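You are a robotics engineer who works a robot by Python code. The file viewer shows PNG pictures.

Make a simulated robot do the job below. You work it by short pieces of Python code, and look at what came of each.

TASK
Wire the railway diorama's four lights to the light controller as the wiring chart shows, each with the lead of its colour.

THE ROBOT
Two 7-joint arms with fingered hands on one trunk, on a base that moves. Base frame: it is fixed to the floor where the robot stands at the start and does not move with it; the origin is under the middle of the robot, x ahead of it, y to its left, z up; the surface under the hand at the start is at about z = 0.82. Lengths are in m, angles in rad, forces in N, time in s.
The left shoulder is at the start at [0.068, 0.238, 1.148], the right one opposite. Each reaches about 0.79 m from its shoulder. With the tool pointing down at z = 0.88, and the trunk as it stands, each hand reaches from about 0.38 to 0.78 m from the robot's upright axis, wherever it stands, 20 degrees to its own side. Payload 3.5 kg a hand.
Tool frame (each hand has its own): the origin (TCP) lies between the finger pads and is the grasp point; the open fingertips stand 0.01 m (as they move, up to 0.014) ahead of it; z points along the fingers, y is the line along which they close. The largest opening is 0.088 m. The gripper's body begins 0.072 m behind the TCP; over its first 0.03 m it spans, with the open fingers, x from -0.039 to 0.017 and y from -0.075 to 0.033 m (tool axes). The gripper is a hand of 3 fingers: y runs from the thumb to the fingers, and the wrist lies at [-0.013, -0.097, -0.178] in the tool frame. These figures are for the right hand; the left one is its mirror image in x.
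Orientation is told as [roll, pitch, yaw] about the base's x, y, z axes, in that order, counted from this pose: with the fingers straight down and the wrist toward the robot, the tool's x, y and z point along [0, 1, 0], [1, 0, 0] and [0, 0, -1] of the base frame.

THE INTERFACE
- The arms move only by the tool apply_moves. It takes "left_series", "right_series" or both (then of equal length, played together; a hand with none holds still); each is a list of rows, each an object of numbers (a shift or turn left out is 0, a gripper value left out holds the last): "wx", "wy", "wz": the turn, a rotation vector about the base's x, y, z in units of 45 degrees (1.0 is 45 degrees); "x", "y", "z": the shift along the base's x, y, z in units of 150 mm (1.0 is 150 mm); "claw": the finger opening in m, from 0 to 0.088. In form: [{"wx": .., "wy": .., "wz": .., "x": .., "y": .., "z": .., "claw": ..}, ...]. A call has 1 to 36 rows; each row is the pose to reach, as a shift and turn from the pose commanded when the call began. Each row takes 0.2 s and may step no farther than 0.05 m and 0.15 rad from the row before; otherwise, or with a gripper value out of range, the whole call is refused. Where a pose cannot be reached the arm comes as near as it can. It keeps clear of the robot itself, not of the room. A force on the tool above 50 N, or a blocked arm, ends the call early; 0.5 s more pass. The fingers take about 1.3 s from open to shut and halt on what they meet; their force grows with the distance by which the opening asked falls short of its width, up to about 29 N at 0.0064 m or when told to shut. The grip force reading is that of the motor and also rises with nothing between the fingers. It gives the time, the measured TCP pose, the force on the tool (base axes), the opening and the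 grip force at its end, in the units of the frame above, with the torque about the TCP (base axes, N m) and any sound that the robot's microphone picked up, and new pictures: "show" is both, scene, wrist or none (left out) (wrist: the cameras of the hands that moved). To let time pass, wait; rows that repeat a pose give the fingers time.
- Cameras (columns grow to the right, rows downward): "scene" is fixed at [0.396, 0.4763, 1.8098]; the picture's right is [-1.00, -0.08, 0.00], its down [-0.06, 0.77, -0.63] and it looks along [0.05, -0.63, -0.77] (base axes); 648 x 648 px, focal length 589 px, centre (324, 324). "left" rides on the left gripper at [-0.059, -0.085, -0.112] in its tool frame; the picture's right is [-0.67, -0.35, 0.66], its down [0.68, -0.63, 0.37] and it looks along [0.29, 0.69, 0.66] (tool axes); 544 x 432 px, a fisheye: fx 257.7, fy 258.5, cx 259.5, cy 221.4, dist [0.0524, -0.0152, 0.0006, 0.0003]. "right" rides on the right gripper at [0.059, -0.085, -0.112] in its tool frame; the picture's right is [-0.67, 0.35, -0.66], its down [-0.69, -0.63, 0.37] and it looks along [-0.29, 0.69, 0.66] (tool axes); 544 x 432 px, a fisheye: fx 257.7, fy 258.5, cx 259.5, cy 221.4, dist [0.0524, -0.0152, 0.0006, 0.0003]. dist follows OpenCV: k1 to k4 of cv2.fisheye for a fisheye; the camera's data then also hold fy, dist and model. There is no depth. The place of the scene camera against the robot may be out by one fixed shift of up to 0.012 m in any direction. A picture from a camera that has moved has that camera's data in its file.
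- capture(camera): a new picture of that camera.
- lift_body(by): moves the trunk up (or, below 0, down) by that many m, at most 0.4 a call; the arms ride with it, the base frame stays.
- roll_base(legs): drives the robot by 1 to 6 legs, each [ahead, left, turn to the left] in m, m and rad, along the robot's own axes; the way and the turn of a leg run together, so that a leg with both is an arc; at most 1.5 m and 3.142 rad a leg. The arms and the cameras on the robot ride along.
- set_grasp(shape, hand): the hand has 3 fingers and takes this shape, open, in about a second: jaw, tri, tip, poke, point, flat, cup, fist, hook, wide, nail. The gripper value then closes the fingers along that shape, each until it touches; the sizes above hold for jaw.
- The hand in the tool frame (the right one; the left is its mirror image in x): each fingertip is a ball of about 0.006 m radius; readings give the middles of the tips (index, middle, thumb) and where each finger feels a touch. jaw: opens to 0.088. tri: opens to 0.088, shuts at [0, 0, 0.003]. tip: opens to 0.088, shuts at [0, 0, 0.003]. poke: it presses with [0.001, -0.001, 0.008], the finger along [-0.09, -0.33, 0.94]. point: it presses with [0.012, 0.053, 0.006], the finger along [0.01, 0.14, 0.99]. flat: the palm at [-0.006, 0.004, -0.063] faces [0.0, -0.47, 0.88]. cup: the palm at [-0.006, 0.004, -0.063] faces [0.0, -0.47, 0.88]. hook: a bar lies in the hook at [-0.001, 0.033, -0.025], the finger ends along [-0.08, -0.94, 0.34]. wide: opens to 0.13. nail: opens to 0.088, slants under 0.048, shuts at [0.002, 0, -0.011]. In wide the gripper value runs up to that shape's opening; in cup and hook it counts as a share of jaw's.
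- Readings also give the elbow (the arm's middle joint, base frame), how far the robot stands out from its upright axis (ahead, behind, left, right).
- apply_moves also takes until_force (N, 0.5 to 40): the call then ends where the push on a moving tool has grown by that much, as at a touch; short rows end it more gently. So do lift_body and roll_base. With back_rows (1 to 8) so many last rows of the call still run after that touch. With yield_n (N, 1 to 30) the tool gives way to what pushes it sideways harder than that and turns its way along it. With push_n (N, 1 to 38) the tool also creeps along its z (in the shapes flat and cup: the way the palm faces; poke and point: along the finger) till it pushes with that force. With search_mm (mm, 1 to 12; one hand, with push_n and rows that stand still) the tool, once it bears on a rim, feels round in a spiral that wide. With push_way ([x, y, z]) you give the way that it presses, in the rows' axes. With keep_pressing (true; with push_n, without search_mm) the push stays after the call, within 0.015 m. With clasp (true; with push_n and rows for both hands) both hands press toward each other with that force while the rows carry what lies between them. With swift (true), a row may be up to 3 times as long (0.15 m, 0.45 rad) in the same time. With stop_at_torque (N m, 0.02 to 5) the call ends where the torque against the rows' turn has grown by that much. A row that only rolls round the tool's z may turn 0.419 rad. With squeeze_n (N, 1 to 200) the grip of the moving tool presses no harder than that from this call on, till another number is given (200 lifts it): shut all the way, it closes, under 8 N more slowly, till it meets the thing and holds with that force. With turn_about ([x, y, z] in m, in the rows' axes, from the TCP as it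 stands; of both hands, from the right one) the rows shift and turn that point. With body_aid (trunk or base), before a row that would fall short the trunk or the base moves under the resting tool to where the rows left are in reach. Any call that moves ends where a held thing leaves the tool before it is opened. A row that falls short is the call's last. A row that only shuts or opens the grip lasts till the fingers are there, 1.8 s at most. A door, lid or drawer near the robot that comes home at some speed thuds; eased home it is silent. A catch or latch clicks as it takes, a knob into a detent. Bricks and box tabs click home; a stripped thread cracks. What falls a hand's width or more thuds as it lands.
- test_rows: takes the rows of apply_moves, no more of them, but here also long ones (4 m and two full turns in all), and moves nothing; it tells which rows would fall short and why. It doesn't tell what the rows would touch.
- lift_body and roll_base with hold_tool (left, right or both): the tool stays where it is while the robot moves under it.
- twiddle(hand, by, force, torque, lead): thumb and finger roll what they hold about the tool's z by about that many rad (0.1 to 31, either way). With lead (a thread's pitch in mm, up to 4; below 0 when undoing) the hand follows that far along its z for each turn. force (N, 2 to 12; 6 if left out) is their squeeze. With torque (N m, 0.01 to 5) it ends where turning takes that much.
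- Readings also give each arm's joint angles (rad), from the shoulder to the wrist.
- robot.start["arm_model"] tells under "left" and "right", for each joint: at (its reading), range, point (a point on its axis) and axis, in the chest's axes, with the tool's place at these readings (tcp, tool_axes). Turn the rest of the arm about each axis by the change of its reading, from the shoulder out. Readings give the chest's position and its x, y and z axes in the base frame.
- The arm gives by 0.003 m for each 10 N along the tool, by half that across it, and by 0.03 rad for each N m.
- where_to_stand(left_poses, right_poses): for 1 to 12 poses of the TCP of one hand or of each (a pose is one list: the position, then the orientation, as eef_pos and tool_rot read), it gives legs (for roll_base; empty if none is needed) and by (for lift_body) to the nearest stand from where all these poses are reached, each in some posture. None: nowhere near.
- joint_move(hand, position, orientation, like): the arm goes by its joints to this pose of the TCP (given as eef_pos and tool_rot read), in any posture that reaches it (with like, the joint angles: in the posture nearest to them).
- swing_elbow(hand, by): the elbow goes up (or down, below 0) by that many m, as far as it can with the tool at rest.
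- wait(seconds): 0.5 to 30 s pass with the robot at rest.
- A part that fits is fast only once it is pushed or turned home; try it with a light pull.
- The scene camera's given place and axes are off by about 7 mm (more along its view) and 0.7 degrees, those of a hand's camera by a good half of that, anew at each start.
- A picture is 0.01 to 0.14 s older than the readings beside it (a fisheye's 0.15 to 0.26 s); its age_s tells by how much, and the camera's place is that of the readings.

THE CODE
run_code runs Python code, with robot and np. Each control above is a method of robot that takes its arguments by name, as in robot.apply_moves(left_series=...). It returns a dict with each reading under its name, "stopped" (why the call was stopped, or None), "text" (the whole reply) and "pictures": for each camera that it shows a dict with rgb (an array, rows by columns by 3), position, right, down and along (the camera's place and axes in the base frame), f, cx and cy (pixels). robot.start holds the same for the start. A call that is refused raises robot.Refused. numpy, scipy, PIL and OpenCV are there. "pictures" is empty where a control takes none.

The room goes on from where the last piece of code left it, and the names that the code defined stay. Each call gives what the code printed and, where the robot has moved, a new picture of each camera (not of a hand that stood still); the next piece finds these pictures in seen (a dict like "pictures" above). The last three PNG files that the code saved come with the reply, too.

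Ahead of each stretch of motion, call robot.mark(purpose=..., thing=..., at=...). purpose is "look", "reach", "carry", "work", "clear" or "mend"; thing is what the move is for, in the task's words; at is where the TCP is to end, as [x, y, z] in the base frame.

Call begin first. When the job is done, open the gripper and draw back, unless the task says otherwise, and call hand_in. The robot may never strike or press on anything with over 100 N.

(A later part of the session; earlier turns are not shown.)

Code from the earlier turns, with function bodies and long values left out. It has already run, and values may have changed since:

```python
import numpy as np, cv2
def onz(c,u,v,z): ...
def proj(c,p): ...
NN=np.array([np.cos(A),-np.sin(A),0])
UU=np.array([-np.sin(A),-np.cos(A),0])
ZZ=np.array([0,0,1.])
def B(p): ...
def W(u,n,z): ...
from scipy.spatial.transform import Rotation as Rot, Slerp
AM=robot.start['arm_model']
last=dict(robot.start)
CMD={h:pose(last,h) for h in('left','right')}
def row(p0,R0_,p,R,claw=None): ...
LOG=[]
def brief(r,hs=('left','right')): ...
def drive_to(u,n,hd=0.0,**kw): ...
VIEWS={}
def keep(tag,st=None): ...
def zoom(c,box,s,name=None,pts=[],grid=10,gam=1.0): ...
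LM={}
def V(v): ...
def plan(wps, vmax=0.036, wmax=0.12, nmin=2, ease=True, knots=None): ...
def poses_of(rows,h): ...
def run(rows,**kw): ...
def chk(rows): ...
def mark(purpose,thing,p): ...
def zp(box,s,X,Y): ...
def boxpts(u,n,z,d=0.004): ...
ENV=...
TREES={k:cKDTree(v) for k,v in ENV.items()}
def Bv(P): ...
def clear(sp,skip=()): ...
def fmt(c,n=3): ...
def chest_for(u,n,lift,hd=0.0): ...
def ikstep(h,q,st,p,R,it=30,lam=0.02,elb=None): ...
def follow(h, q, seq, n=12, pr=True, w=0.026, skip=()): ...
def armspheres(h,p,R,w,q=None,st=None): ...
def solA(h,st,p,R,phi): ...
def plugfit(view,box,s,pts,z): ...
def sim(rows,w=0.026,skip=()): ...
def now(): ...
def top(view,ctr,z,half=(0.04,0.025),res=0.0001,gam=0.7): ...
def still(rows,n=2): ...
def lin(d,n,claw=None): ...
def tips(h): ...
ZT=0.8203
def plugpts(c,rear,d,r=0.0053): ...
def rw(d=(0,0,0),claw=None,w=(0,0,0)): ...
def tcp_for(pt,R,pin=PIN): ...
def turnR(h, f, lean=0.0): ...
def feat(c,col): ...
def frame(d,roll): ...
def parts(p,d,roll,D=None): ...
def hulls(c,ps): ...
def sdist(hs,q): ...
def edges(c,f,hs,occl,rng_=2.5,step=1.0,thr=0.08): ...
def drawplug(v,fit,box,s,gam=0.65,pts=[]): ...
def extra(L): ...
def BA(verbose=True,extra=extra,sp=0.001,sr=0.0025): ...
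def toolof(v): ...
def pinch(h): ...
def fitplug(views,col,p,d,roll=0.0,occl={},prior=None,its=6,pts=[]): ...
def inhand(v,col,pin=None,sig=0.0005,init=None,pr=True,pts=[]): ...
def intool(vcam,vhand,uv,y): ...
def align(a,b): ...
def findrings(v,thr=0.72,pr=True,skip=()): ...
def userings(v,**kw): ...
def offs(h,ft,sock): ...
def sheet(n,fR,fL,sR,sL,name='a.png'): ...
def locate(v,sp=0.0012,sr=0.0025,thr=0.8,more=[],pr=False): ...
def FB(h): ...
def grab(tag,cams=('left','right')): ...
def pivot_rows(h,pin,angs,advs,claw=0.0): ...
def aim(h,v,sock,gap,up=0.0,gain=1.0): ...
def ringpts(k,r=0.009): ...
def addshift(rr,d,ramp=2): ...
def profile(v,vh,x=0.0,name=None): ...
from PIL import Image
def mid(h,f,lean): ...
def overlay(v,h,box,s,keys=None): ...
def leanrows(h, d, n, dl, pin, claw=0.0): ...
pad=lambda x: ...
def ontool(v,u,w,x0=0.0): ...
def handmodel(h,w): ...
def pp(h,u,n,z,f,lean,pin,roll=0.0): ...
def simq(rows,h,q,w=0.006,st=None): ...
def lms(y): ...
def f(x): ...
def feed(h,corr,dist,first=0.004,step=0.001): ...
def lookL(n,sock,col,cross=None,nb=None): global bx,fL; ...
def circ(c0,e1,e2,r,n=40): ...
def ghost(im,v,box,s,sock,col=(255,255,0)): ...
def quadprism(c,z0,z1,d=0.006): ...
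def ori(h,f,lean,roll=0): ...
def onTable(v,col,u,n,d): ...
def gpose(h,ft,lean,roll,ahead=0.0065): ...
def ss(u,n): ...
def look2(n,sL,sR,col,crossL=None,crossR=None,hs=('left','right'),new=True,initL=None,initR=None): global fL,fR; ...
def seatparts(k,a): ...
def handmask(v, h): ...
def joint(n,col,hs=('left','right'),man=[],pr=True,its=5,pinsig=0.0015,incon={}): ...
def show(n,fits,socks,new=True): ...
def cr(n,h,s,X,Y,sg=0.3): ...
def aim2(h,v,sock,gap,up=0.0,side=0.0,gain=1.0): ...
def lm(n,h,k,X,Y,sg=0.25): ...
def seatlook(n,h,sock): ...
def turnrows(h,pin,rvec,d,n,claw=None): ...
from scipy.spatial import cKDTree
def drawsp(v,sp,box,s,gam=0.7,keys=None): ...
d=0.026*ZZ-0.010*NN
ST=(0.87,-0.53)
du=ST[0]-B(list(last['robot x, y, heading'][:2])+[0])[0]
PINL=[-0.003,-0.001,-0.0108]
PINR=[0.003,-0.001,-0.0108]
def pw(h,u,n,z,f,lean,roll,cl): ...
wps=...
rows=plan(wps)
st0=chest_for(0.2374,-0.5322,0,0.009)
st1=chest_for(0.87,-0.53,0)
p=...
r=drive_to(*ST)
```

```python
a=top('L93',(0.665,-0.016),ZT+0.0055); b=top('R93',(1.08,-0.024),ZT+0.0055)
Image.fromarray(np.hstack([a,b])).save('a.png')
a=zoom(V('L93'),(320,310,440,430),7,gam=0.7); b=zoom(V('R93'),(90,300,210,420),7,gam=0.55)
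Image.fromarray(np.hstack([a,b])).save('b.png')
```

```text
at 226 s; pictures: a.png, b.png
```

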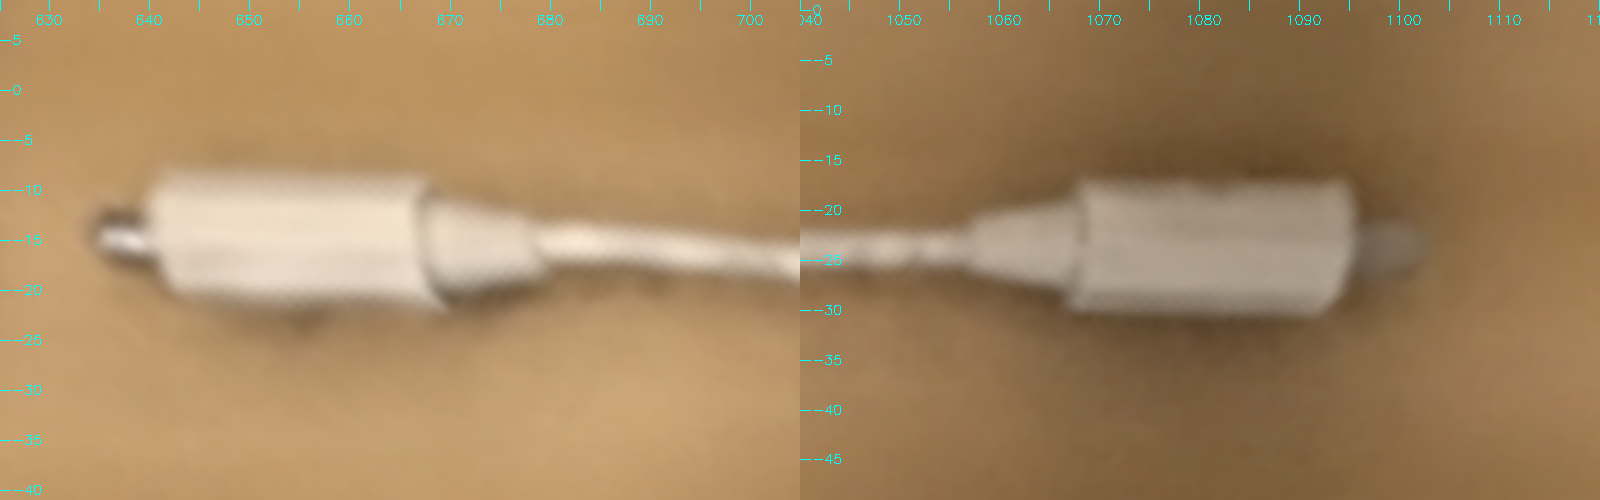

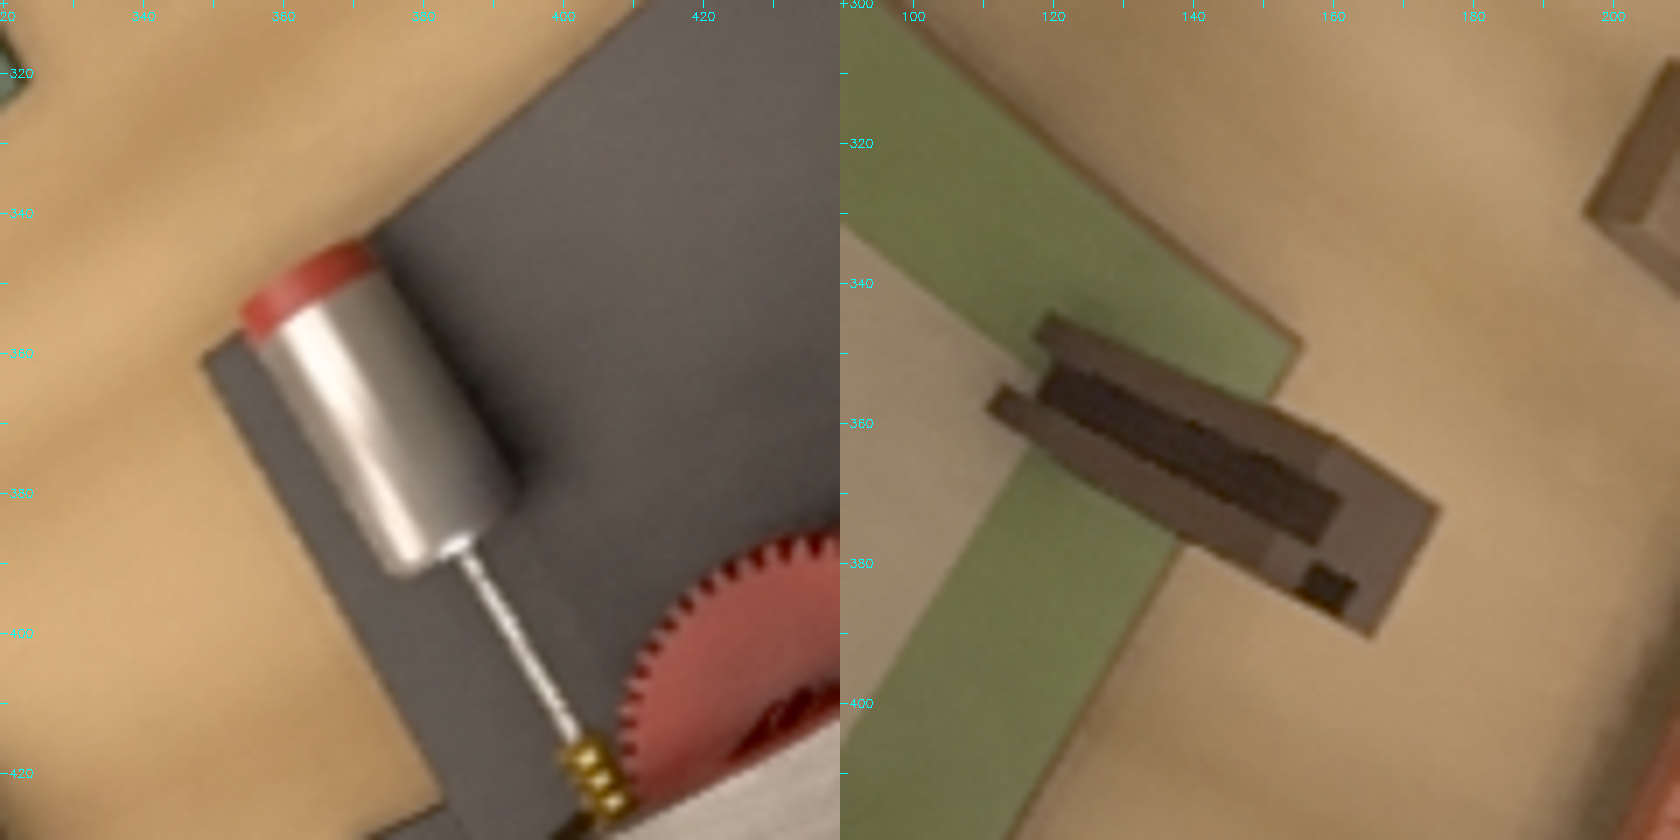

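```python
gL=onTable('L93','white',0.668,-0.015,-UU); gR=onTable('R93','white',1.068,-0.0235,UU)
bL=(320,310,440,430); bR=(90,300,210,420)
cl=V('L93'); crr=V('R93')
print('plate corner',B(onz(cl,*zp(bL,7,201,358),0.828)))
for z in(0.84,0.845,0.85): print('motor rear',z,B(onz(cl,*zp(bL,7,240,305),z)),B(onz(cl,*zp(bL,7,365,238),z)),'shaft',B(onz(cl,*zp(bL,7,455,547),z)))
# post: base corners and top corners
b1=onz(crr,*zp(bR,7,1050-840,312),0.832); b2=onz(crr,*zp(bR,7,987-840,403),0.832); print('post base',B(b1),B(b2))
for nm,b,(X,Y) in(('t1',b1,(1335-840,437)),('t2',b2,(1265-840,570))):
    print(nm,min((round(np.linalg.norm(proj(crr,b+dz*ZZ)-np.array(zp(bR,7,X,Y))),2),round(0.832+dz,4)) for dz in np.arange(0,0.1,0.0005)))
for X,Y in((1335,437),(1441,510),(1372,640),(1265,570)): print(B(onz(crr,*zp(bR,7,X-840,Y),0.896)))
# motor from the earlier right-hand view
zoom(V('R92'),(220,390,300,432),14,'b.png',gam=0.6)
a=drawplug('L93',gL,(315,250,385,320),11); b=drawplug('R93',gR,(110,225,180,295),11)
Image.fromarray(np.hstack([a,b])).save('a.png')
```

```text
L93 rear [ 0.6677 -0.0151  0.8258] dir [-0.999  0.045 -0.001] roll -0.05 rms 0.46 n 94
R93 rear [ 1.0679 -0.0236  0.8258] dir [ 1.   -0.02  0.  ] roll 0.31 rms 0.28 n 103
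plate corner [ 0.6206 -0.0741  0.828 ]
motor rear 0.84 [ 0.6378 -0.0737  0.84  ] [ 0.6566 -0.0763  0.84  ] shaft [ 0.646  -0.1111  0.84  ]
motor rear 0.845 [ 0.6411 -0.0746  0.845 ] [ 0.6595 -0.0771  0.845 ] shaft [ 0.6491 -0.1111  0.845 ]
motor rear 0.85 [ 0.6445 -0.0755  0.85  ] [ 0.6623 -0.078   0.85  ] shaft [ 0.6523 -0.111   0.85  ]
post base [ 1.101  -0.0897  0.832 ] [ 1.1008 -0.1023  0.832 ]
t1 (np.float64(0.22), np.float64(0.893))
t2 (np.float64(0.77), np.float64(0.894))
[ 1.0989 -0.0902  0.896 ]
[ 1.1121 -0.0902  0.896 ]
[ 1.1124 -0.1032  0.896 ]
[ 1.0996 -0.1028  0.896 ]
at 226 s; pictures: b.png, a.png
```

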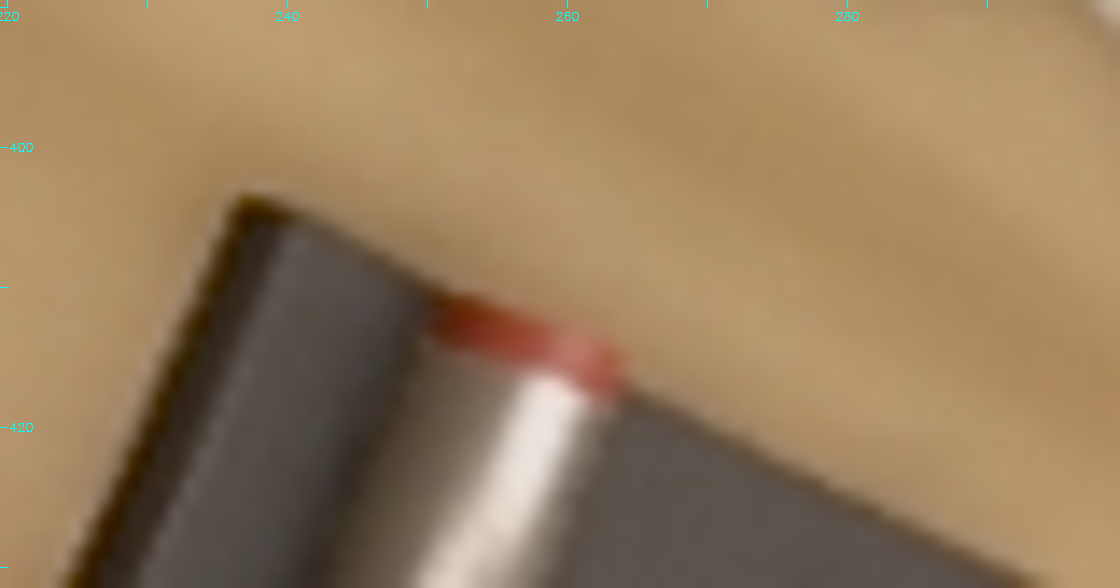

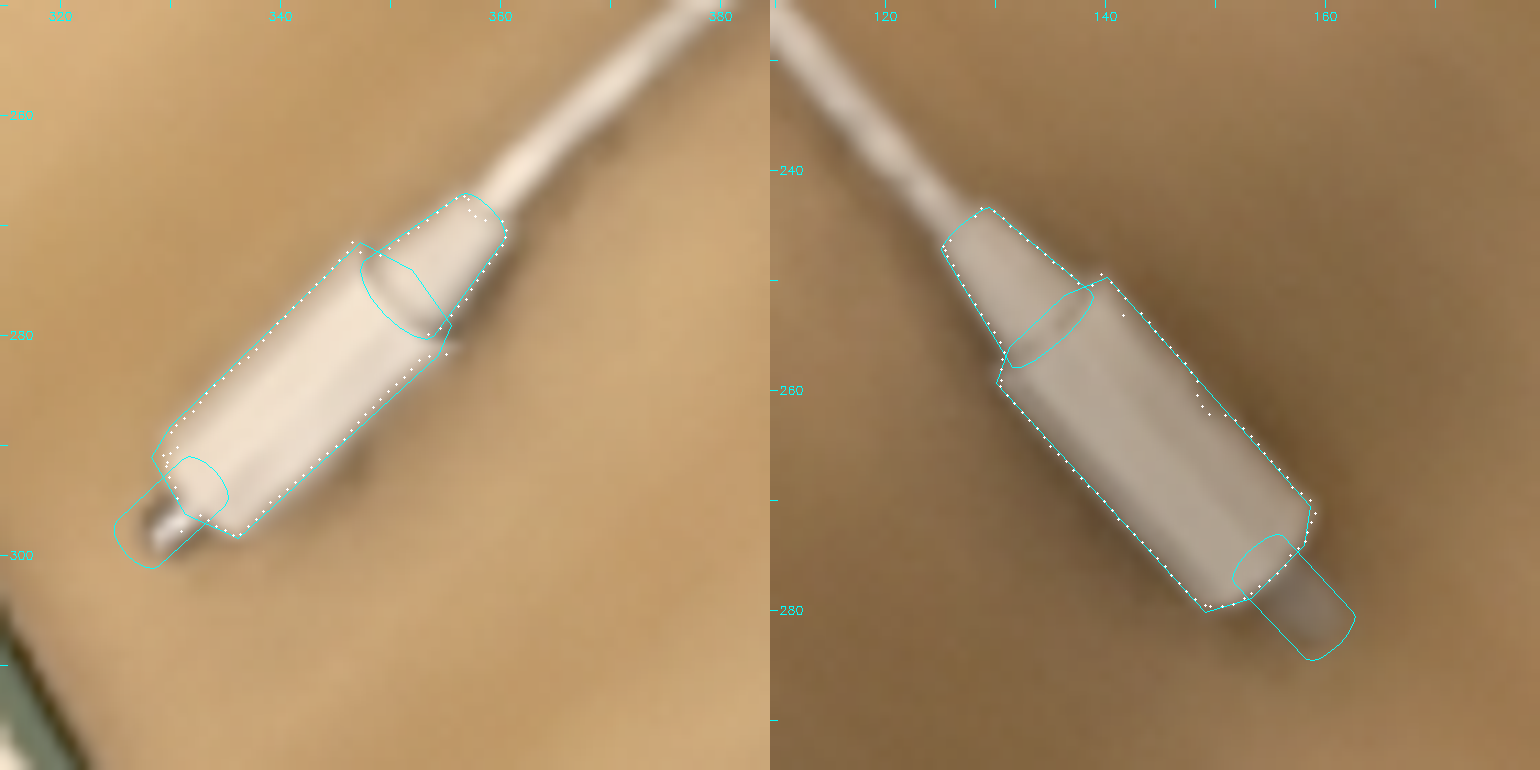

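```python
ENV['gearbox']=np.vstack([boxpts((0.62,0.80),(-0.195,-0.072),(0.82,0.83)),boxpts((0.637,0.662),(-0.113,-0.073),(0.83,0.856)),boxpts((0.62,0.80),(-0.168,-0.132),(0.83,0.897))]); TREES['gearbox']=cKDTree(ENV['gearbox'])
ps=[boxpts((u-0.008,u+0.008),(n-0.007,n+0.007),(0.82,0.896)) for u in(0.966,1.106) for n in(-0.0965,-0.187)]
ps.append(boxpts((0.93,1.14),(-0.215,-0.072),(0.82,0.834)))
ENV['posts']=np.vstack(ps); TREES['posts']=cKDTree(ENV['posts'])
GLp=gpose('left',gL,0.23,-0.02,0.0045); GRp=gpose('right',gR,0.23,-0.01,0.0065)
for h,g in(('left',GLp),('right',GRp)): print(h,B(g[0]),B(g[2]),fmt(clear(armspheres(h,g[0],g[1],0.02)),4))
wps={'left':[(GLp[0]+0.06*ZZ,GLp[1],0.02),(GLp[0]+0.02*ZZ,GLp[1],0.02)],'right':[(GRp[0]+0.06*ZZ,GRp[1],0.02),(GRp[0]+0.02*ZZ,GRp[1],0.02)]}
rows=plan(wps,vmax=0.025); ok=chk(rows); sim(rows,0.02); assert ok
mark('reach','white lead',GLp[0])
r=run(rows); grab('94'); tips('left'); tips('right')
g2L=onTable('L94','white',0.668,-0.015,-UU); g2R=onTable('R94','white',1.068,-0.0235,UU)
a=drawplug('L94',g2L,(235,225,335,325),8); b=drawplug('R94',g2R,(180,225,280,325),8)
Image.fromarray(np.hstack([a,b])).save('a.png')
```

```text
left [ 0.6579 -0.0135  0.8165] [ 0.6632 -0.0149  0.8263] cam/gearbox 8 fing/gearbox 11 palm/gearbox 34 flange/gearbox 34
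right [ 1.0798 -0.0228  0.8165] [ 1.0744 -0.0237  0.8263] fing/posts 4 cam/posts 12 flange/posts 13 palm/posts 22
5 rows: ['every row is in reach']
left q [ 1.37  1.09 -1.6   1.97  0.98 -1.39  1.81] err 0.0000 elb [ 0.45  -0.23   1.137] path fing/gearbox 14 end fing/gearbox 14 cam/gearbox 26 flange/gearbox 43
right q [ 1.37  0.99 -1.57  1.98  1.07 -1.58  1.97] err 0.0000 elb [ 1.298 -0.211  1.125] path fing/posts 11 end fing/posts 11 cam/posts 29 flange/posts 31
t 227.7 stopped: None | base [ 0.8862 -0.528 ] 0.004 chest [-0.2453, -0.8487, 1.1481]
  left B [ 0.6577 -0.0129  0.8372] rot [0.232, -0.017, -0.279] F [0.2, 1.1, -0.6] T [0.0, 0.0, 0.01] w 0.0187 g 0.0 elb [ 0.4492 -0.2313  1.135 ] q [1.365, 1.096, -1.585, 1.984, 0.988, -1.407, 1.808]
  right B [ 1.08   -0.0242  0.8371] rot [-0.229, -0.007, -0.25] F [1.2, 0.1, 0.0] T [-0.02, -0.02, 0.02] w 0.0193 g 0.0 elb [ 1.3027 -0.2108  1.1253] q [1.358, 1.002, -1.55, 2.0, 1.079, -1.595, 1.972]
  >> left joints allow a turn about the tool's z of: [0.873, -0.873]
  >> right joints allow a turn about the tool's z of: [0.698, -5.236]
   left tips [[-0.0018, 0.0159, -0.0098], [0.0068, -0.0023, -0.0393], [-0.0017, -0.0169, -0.0109]] touch None
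   right tips [[0.0026, 0.0159, -0.0102], [-0.0071, -0.003, -0.04], [0.0021, -0.0161, -0.0109]] touch None
L94 rear [ 0.6666 -0.0159  0.8258] dir [-1.     0.018  0.001] roll 0.03 rms 0.40 n 97
R94 rear [ 1.0719 -0.022   0.8258] dir [ 1.    -0.016 -0.001] roll 0.21 rms 0.43 n 85
at 228 s; pictures: scene, right, left, a.png
```

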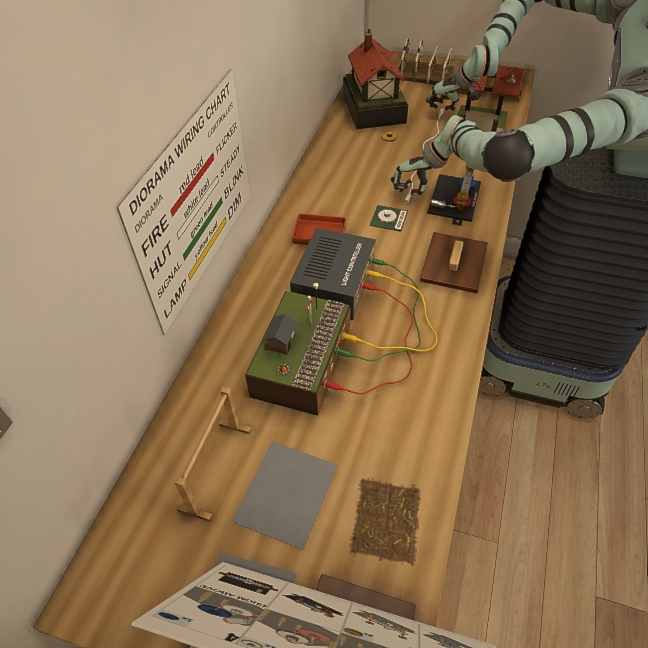

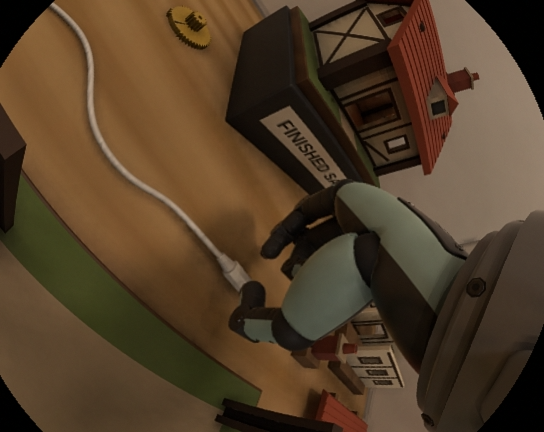

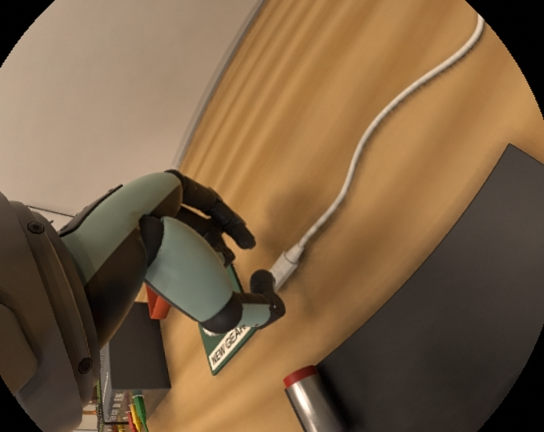

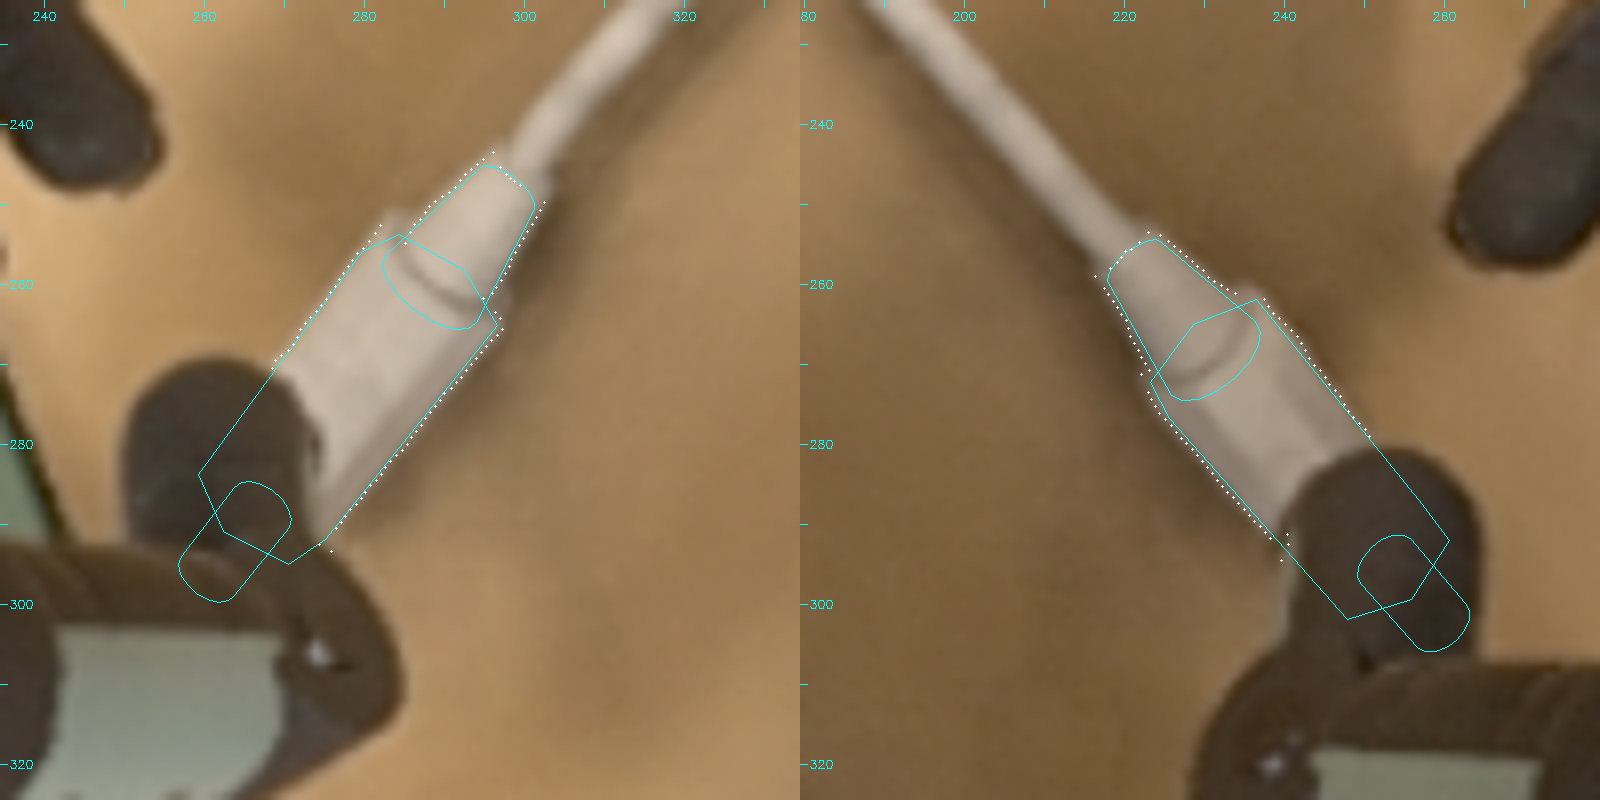

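```python
print(B(onz(V('R93'),*zp(bR,7,1303-840,345),0.832)),B(onz(V('R93'),*zp(bR,7,885-840,0),0.832)))
print(B(onz(V('R94'),262,391,0.832)),B(onz(V('R94'),120,280,0.832)))
a=top('L94',(0.665,-0.016),ZT+0.0055); b=top('R94',(1.08,-0.024),ZT+0.0055)
Image.fromarray(np.hstack([a,b])).save('a.png')
for l in LOG:
    if 'clock: 18' in l[:10] or 'clock: 17' in l[:10]: print([x for x in l.split('\n') if x.startswith(('clock','right_eef','left_eef','left_touch','right_touch','left_width','right_width','left_ft','right_ft','stopped'))])
```

```text
[ 1.1309 -0.0745  0.832 ] [ 1.0648 -0.0751  0.832 ]
[ 1.1331 -0.0739  0.832 ] [ 1.0212 -0.0737  0.832 ]
['clock: 171.2', 'left_eef_pos: [0.2948, -0.6049, 0.99]', 'left_ft_force: [-0.2, 0.4, -0.6]', 'left_width: 0.0204', 'right_eef_pos: [0.2378, -0.9241, 0.9909]', 'right_ft_force: [0.3, -0.3, -0.1]', 'right_width: 0.0228']
['clock: 174.4', 'left_eef_pos: [0.6006, -0.5422, 0.8559]', 'left_ft_force: [1.5, -0.7, 0.0]', 'left_width: 0.0202', 'right_eef_pos: [0.5062, -0.9541, 0.8558]', 'right_ft_force: [0.2, 0.3, 0.3]', 'right_width: 0.0198']
['clock: 176.6', 'left_eef_pos: [0.6167, -0.5458, 0.8263]', 'left_ft_force: [0.3, -0.3, -0.4]', 'left_width: 0.0202', 'right_eef_pos: [0.5213, -0.9577, 0.8276]', 'right_ft_force: [-0.1, -0.4, 0.8]', 'right_width: 0.0198']
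['clock: 178.7', 'left_eef_pos: [0.6165, -0.5417, 0.8183]', 'left_ft_force: [-0.6, 0.1, -0.6]', 'left_width: 0.0201', 'right_eef_pos: [0.5212, -0.9562, 0.8159]', 'right_ft_force: [-0.5, -0.2, 1.0]', 'right_width: 0.0195', 'right_touch: [-, -, [0.0059, -0.0118, -0.0053]]', "stopped in row 7 (right hand): the force on the tool changed by as much as was asked; the commanded pose now lies on the row's line, as far along as the tool got"]
['clock: 179.9', 'left_eef_pos: [0.616, -0.5418, 0.8155]', 'left_ft_force: [0.6, 0.4, 5.1]', 'left_width: 0.0206', 'left_touch: [[-0.005, 0.0126, -0.0048], -, [-0.0063, -0.0128, -0.0061]]', 'right_eef_pos: [0.5199, -0.9563, 0.8168]', 'right_ft_force: [0.2, 0.0, 6.6]', 'right_width: 0.0187', 'right_touch: [[0.0051, 0.012, -0.0035], -, [0.0057, -0.013, -0.0063]]']
['clock: 180.7', 'left_eef_pos: [0.6157, -0.5424, 0.817]', 'left_ft_force: [1.4, -0.7, 4.9]', 'left_width: 0.012', 'left_touch: [[-0.005, 0.0064, -0.0067], -, [-0.0035, -0.0072, -0.0091]]', 'right_eef_pos: [0.5204, -0.9565, 0.8168]', 'right_ft_force: [2.1, -1.0, 5.7]', 'right_width: 0.0112', 'right_touch: [[0.0048, 0.0058, -0.0071], -, [0.0035, -0.0069, -0.0089]]']
['clock: 181.8', 'left_eef_pos: [0.6157, -0.5424, 0.8157]', 'left_ft_force: [0.2, -0.6, 5.6]', 'left_width: 0.0086', 'left_touch: [[-0.0027, 0.0046, -0.0101], -, [-0.0025, -0.0071, -0.0116]]', 'right_eef_pos: [0.5206, -0.9569, 0.8147]', 'right_ft_force: [1.5, 0.4, 5.3]', 'right_width: 0.0086', 'right_touch: [[0.0033, 0.0045, -0.0089], -, [0.0016, -0.0075, -0.0119]]']
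['clock: 183.4', 'left_eef_pos: [0.6158, -0.5415, 0.8582]', 'left_ft_force: [0.0, 1.1, -0.6]', 'left_width: 0.0072', 'left_touch: [[-0.0033, 0.0054, -0.0113], -, [-0.0018, -0.0072, -0.0118]]', 'right_eef_pos: [0.5219, -0.9582, 0.8577]', 'right_ft_force: [-0.2, 0.3, 0.1]', 'right_width: 0.0077', 'right_touch: [[0.0031, 0.0046, -0.012], -, [0.0024, -0.0062, -0.0116]]']
['clock: 184.6', 'left_eef_pos: [0.6154, -0.5414, 0.8577]', 'left_ft_force: [0.2, 0.6, -0.7]', 'left_width: 0.0075', 'left_touch: [[-0.0031, 0.0046, -0.0111], -, [-0.0024, -0.0065, -0.0124]]', 'right_eef_pos: [0.522, -0.9581, 0.8577]', 'right_ft_force: [-1.1, 0.0, -0.9]', 'right_width: 0.0077', 'right_touch: [[0.0034, 0.0054, -0.0111], -, [0.0018, -0.0069, -0.0111]]']
['clock: 188.4', 'left_eef_pos: [0.3742, -0.4877, 0.9916]', 'left_ft_force: [-0.3, -0.7, 0.1]', 'left_width: 0.006', 'left_touch: [[-0.0026, 0.005, -0.0097], -, [-0.0024, -0.0078, -0.011]]', 'right_eef_pos: [0.2755, -0.8971, 0.992]', 'right_ft_force: [0.4, 0.7, -0.5]', 'right_width: 0.0063', 'right_touch: [[0.0022, 0.0045, -0.0105], -, [0.004, -0.0071, -0.0107]]']
at 228 s; pictures: a.png
```

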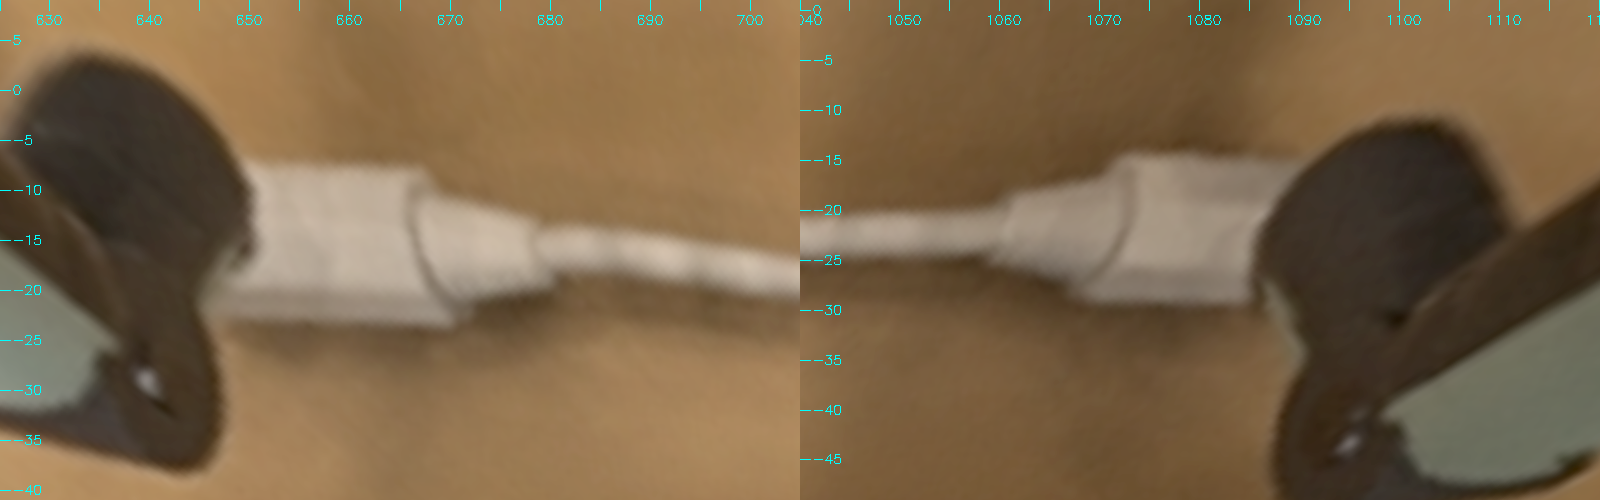

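```python
fl=(W(0.668,-0.0155,ZT+0.0055),-UU+0.025*NN); fr=(W(1.0705,-0.0219,ZT+0.0055),UU-0.016*NN)
GLp=gpose('left',fl,0.23,-0.02,0.0045); GRp=gpose('right',fr,0.23,-0.015,0.0065)
rows={}
for h,g in(('left',GLp),('right',GRp)):
    p0,R0_=CMD[h]; print(h,np.round((B(g[0])-B(p0))*1000,1))
    rr=[]
    for f,dz in((0.6,0.015),(1,0.010),(1,0.006),(1,0.004),(1,0.0025),(1,0.0012),(1,0.0),(1,-0.001)):
        p=p0+(g[0]-p0)*f; p[2]=g[0][2]+dz
        rr.append(row(p0,R0_,p,Rot.from_rotvec(f*Rot.from_matrix(g[1]@R0_.T).as_rotvec()).as_matrix()@R0_))
    rows[h+'_series']=rr
r=run(rows,until_force=2.5); tips('left'); tips('right'); grab('95')
ims=[]
for h,v,c0 in(('left','L95',(0.665,-0.016)),('right','R95',(1.08,-0.024))):
    p,R=CMD[h]; t=np.array(last[h+'_fingertips']); print(h,'index',B(p+R@t[0]),'thumb',B(p+R@t[2]))
    ims.append(top(v,c0,ZT+0.0055))
Image.fromarray(np.hstack(ims)).save('a.png')
```

```text
left [  0.5  -1.1 -20.7]
right [  2.4   3.3 -20.6]
t 230.0 stopped: stopped in row 8 (right hand): the force on the tool changed by as much as was asked; the commanded pose now lies on the row's line, as far along as the tool got | base [ 0.8862 -0.528 ] 0.004 chest [-0.2455, -0.8485, 1.1479]
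  left B [ 0.6596 -0.013   0.8174] rot [0.229, -0.023, -0.257] F [0.2, -0.3, 1.2] T [0.04, 0.02, 0.02] w 0.0198 g 0.1 elb [ 0.4557 -0.2305  1.1227] q [1.337, 1.065, -1.609, 1.955, 0.934, -1.398, 1.859]
  right B [ 1.0817 -0.0209  0.8162] rot [-0.224, -0.016, -0.249] F [0.8, 0.5, 1.6] T [0.03, -0.03, -0.01] w 0.0197 g 0.0 elb [ 1.3005 -0.2124  1.1078] q [1.316, 0.979, -1.559, 1.957, 1.009, -1.557, 1.965]
  >> left joints allow a turn about the tool's z of: [0.873, -0.873]
  >> right joints allow a turn about the tool's z of: [0.698, -1.047]
  >> stopped in row 8 (right hand): the force on the tool changed by as much as was asked; the commanded pose now lies on the row's line, as far along as the tool got
   left tips [[-0.0018, 0.0159, -0.0098], [0.0068, -0.0023, -0.0393], [-0.0017, -0.0169, -0.0109]] touch [[-0.0048, 0.0129, -0.0044], None, [-0.006, -0.0129, -0.0056]]
   right tips [[0.0025, 0.0156, -0.0108], [-0.0071, -0.003, -0.04], [0.003, -0.0165, -0.0119]] touch [[0.0046, 0.0119, -0.0056], None, [0.0057, -0.0133, -0.0049]]
left index [0.6639 0.0026 0.8269] thumb [ 0.6633 -0.0302  0.8272]
right index [ 1.0771 -0.0053  0.8264] thumb [ 1.0758 -0.0374  0.8269]
at 230 s; pictures: scene, right, left, a.png
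```

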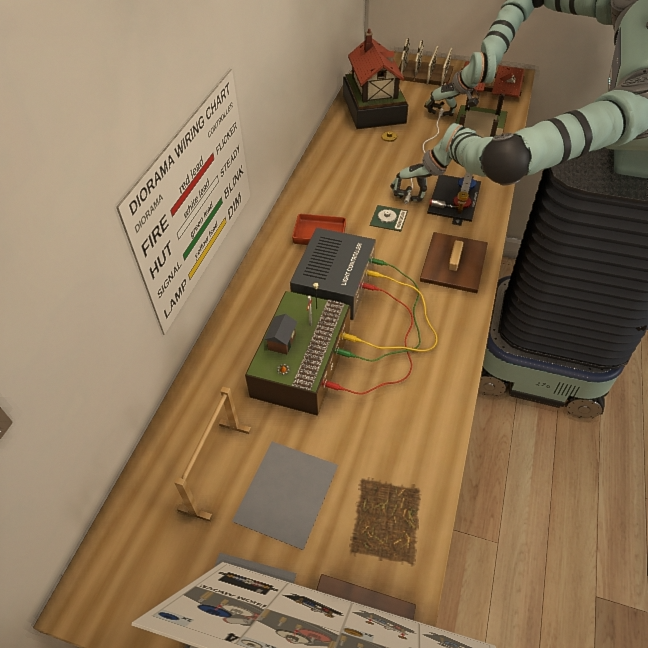

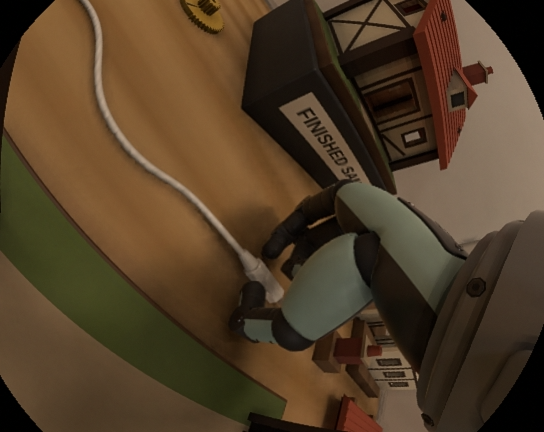

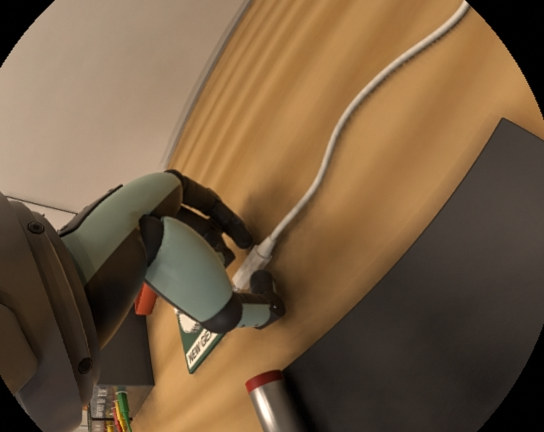

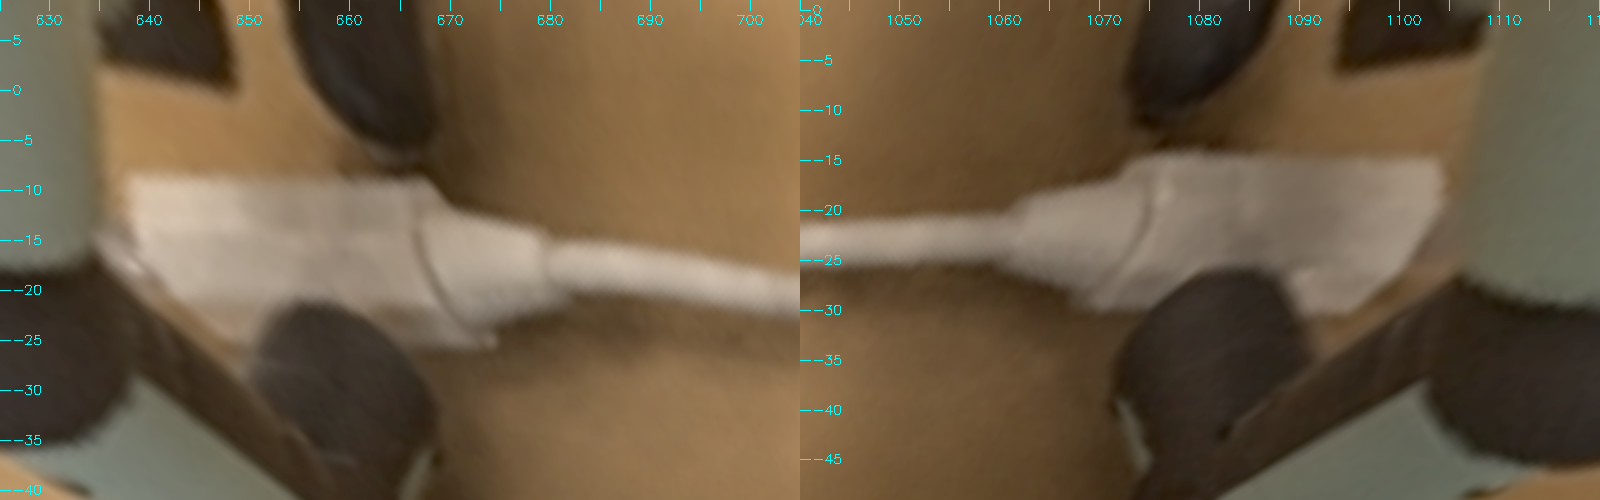

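```python
mark('reach','white lead',CMD['left'][0])
dl=-0.002*NN; dr=0.001*UU-0.0005*NN
r=run({'left_series':[rw(dl*0.5),rw(dl),rw(dl)],'right_series':[rw(dr*0.5),rw(dr),rw(dr)]},push_n=5,push_way=[0,0,-1]); tips('left'); tips('right')
r=run({'left_series':[rw(claw=0.0)],'right_series':[rw(claw=0.0)]},push_n=5,push_way=[0,0,-1],squeeze_n=5); tips('left'); tips('right')
r=run({'left_series':[rw(claw=0.0)]*3,'right_series':[rw(claw=0.0)]*3},push_n=6,push_way=[0,0,-1],squeeze_n=14); tips('left'); tips('right')
grab('96')
a=zoom(V('L96'),(205,215,315,325),7,gam=0.6); b=zoom(V('R96'),(205,225,315,335),7,gam=0.55)
Image.fromarray(np.hstack([a,b])).save('a.png')
```

```text
t 231.1 stopped: None | base [ 0.8862 -0.528 ] 0.004 chest [-0.2476, -0.8487, 1.1471]
  left B [ 0.6601 -0.0158  0.8158] rot [0.229, -0.025, -0.257] F [0.1, 0.2, 4.4] T [-0.05, 0.01, 0.01] w 0.0208 g 0.0 elb [ 0.4509 -0.2302  1.123 ] q [1.333, 1.065, -1.609, 1.958, 0.93, -1.401, 1.864]
  right B [ 1.0825 -0.021   0.8171] rot [-0.224, -0.017, -0.249] F [1.0, 0.8, 3.8] T [0.0, -0.04, 0.0] w 0.0205 g 0.1 elb [ 1.2968 -0.2132  1.1091] q [1.312, 0.983, -1.559, 1.958, 1.004, -1.553, 1.963]
  >> left joints allow a turn about the tool's z of: [0.873, -0.873]
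  >> right joints allow a turn about the tool's z of: [0.698, -1.047]
   left tips [[-0.0018, 0.0178, -0.0113], [0.0068, -0.0023, -0.0393], [-0.0019, -0.0165, -0.0125]] touch [[-0.0044, 0.0131, -0.0043], None, [-0.0076, -0.012, -0.0056]]
   right tips [[0.0025, 0.0156, -0.0108], [-0.0071, -0.003, -0.04], [0.0016, -0.0168, -0.012]] touch [[0.005, 0.0133, -0.0046], None, None]
t 231.9 stopped: None | base [ 0.8862 -0.528 ] 0.004 chest [-0.2481, -0.8489, 1.1471]
  left B [ 0.6598 -0.0153  0.8169] rot [0.227, -0.025, -0.257] F [1.8, 0.4, 5.1] T [-0.05, -0.02, 0.01] w 0.014 g 0.0 elb [ 0.4566 -0.2286  1.1188] q [1.332, 1.063, -1.607, 1.955, 0.929, -1.4, 1.862]
  right B [ 1.0827 -0.0209  0.817 ] rot [-0.224, -0.017, -0.249] F [1.2, -0.2, 6.1] T [0.02, -0.01, -0.04] w 0.0134 g 2.1 elb [ 1.2995 -0.2127  1.1083] q [1.312, 0.981, -1.559, 1.957, 1.004, -1.553, 1.963]
  >> left joints allow a turn about the tool's z of: [0.873, -0.873]
  >> right joints allow a turn about the tool's z of: [0.698, -1.047]
   left tips [[-0.0023, 0.0108, -0.0109], [0.0068, -0.0023, -0.0393], [-0.0027, -0.0114, -0.0121]] touch [[-0.0045, 0.0059, -0.0059], None, [-0.0044, -0.0083, -0.0065]]
   right tips [[0.0016, 0.0106, -0.011], [-0.0071, -0.003, -0.04], [0.0022, -0.0126, -0.0123]] touch [[0.0045, 0.0079, -0.0064], None, [0.0047, -0.0075, -0.0076]]
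t 233.0 stopped: None | base [ 0.8862 -0.528 ] 0.004 chest [-0.2486, -0.8499, 1.1477]
  left B [ 0.6584 -0.0144  0.8156] rot [0.229, -0.027, -0.258] F [1.9, 2.2, 6.1] T [-0.09, -0.01, 0.02] w 0.0085 g 14.1 elb [ 0.4542 -0.2297  1.1242] q [1.33, 1.063, -1.609, 1.955, 0.925, -1.4, 1.864]
  right B [ 1.0843 -0.0198  0.8156] rot [-0.231, -0.022, -0.251] F [1.2, -3.1, 7.0] T [0.05, -0.09, -0.05] w 0.0086 g 14.1 elb [ 1.2974 -0.2137  1.1077] q [1.311, 0.979, -1.56, 1.953, 0.998, -1.562, 1.969]
  >> left joints allow a turn about the tool's z of: [0.873, -0.873]
  >> right joints allow a turn about the tool's z of: [0.698, -1.047]
   left tips [[-0.0038, 0.0086, -0.0109], [0.0072, -0.0032, -0.0458], [-0.0021, -0.0109, -0.014]] touch [[-0.0052, 0.0075, -0.0092], None, [-0.0028, -0.0073, -0.0121]]
   right tips [[0.0042, 0.0087, -0.0122], [-0.0073, -0.0031, -0.0475], [0.0023, -0.0114, -0.0125]] touch [[0.0057, 0.007, -0.0099], None, [0.0021, -0.0079, -0.0129]]
at 233 s; pictures: scene, right, left, a.png
```

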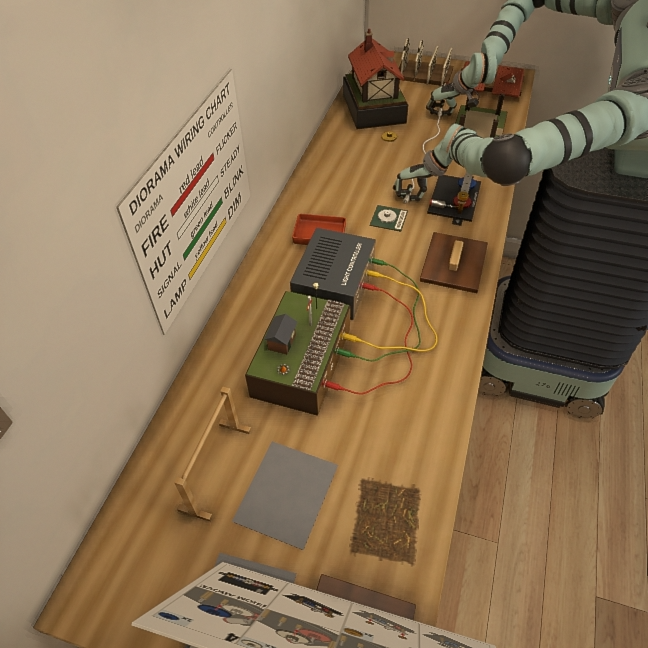

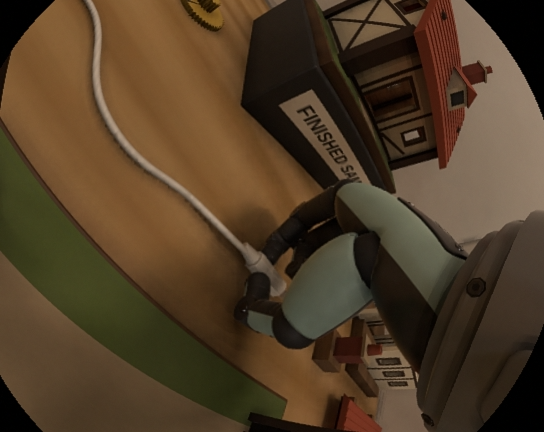

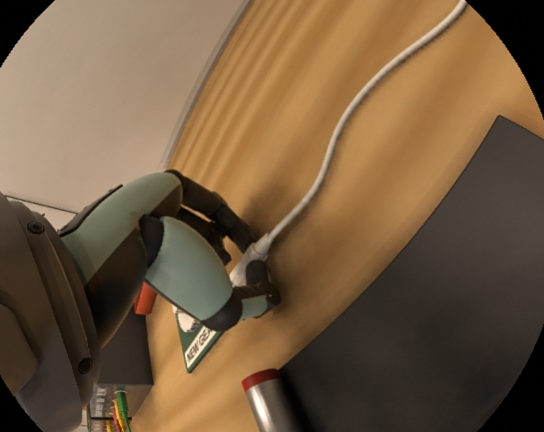

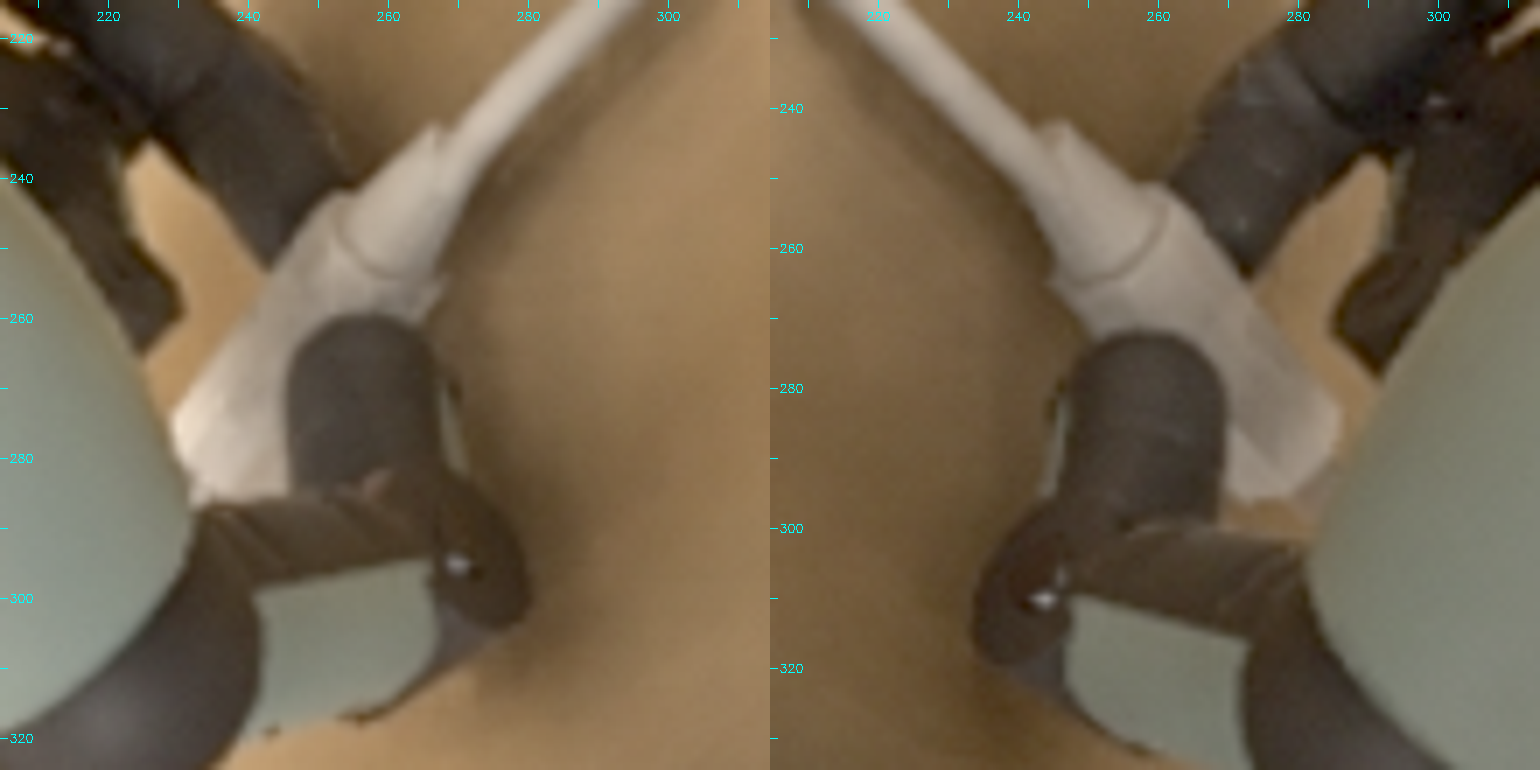

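```python
mark('carry','white lead',LM['d2']-0.03*NN)
up=[0.003,0.008,0.015,0.023,0.031,0.039,0.045]
rows={'left_series':[rw(ZZ*z+UU*0.002*z/0.045+NN*0.001*z/0.045,0.0) for z in up],'right_series':[rw(ZZ*z-UU*0.004*z/0.045,0.0) for z in up]}
r=run(rows,squeeze_n=14); tips('left'); tips('right'); grab('97')
a=zoom(V('L97'),(205,215,315,325),7,gam=0.6); b=zoom(V('R97'),(205,225,315,335),7,gam=0.55)
Image.fromarray(np.hstack([a,b])).save('a.png')
for h in('left','right'): print(h,B(CMD[h][0]+CMD[h][1]@pinch(h)))
```

```text
t 235.0 stopped: None | base [ 0.8862 -0.528 ] 0.004 chest [-0.2464, -0.8494, 1.1479]
  left B [ 0.6616 -0.0151  0.8582] rot [0.229, -0.022, -0.258] F [0.0, 0.3, -0.2] T [0.01, 0.02, -0.02] w 0.0074 g 6.3 elb [ 0.4458 -0.2341  1.1504] q [1.403, 1.117, -1.569, 2.025, 1.051, -1.459, 1.836]
  right B [ 1.0796 -0.0215  0.8572] rot [-0.232, -0.02, -0.249] F [-0.4, 0.5, 0.6] T [-0.05, -0.03, 0.02] w 0.0076 g 6.3 elb [ 1.3028 -0.2147  1.1312] q [1.382, 1.025, -1.517, 2.032, 1.126, -1.639, 1.967]
  >> left joints allow a turn about the tool's z of: [5.236, -0.873]
  >> right joints allow a turn about the tool's z of: [0.698, -5.411]
   left tips [[-0.0025, 0.0077, -0.0114], [0.0069, -0.0022, -0.0485], [-0.0028, -0.0117, -0.0122]] touch [[-0.0032, 0.0049, -0.0103], None, [-0.0034, -0.0072, -0.0109]]
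   right tips [[0.0028, 0.0072, -0.0108], [-0.0063, -0.0022, -0.0494], [0.0028, -0.0123, -0.0117]] touch [[0.0027, 0.0041, -0.0109], None, [0.0029, -0.0071, -0.0122]]
left [ 0.6672 -0.0166  0.8677]
right [ 1.0741 -0.0231  0.8678]
at 235 s; pictures: scene, right, left, a.png
```

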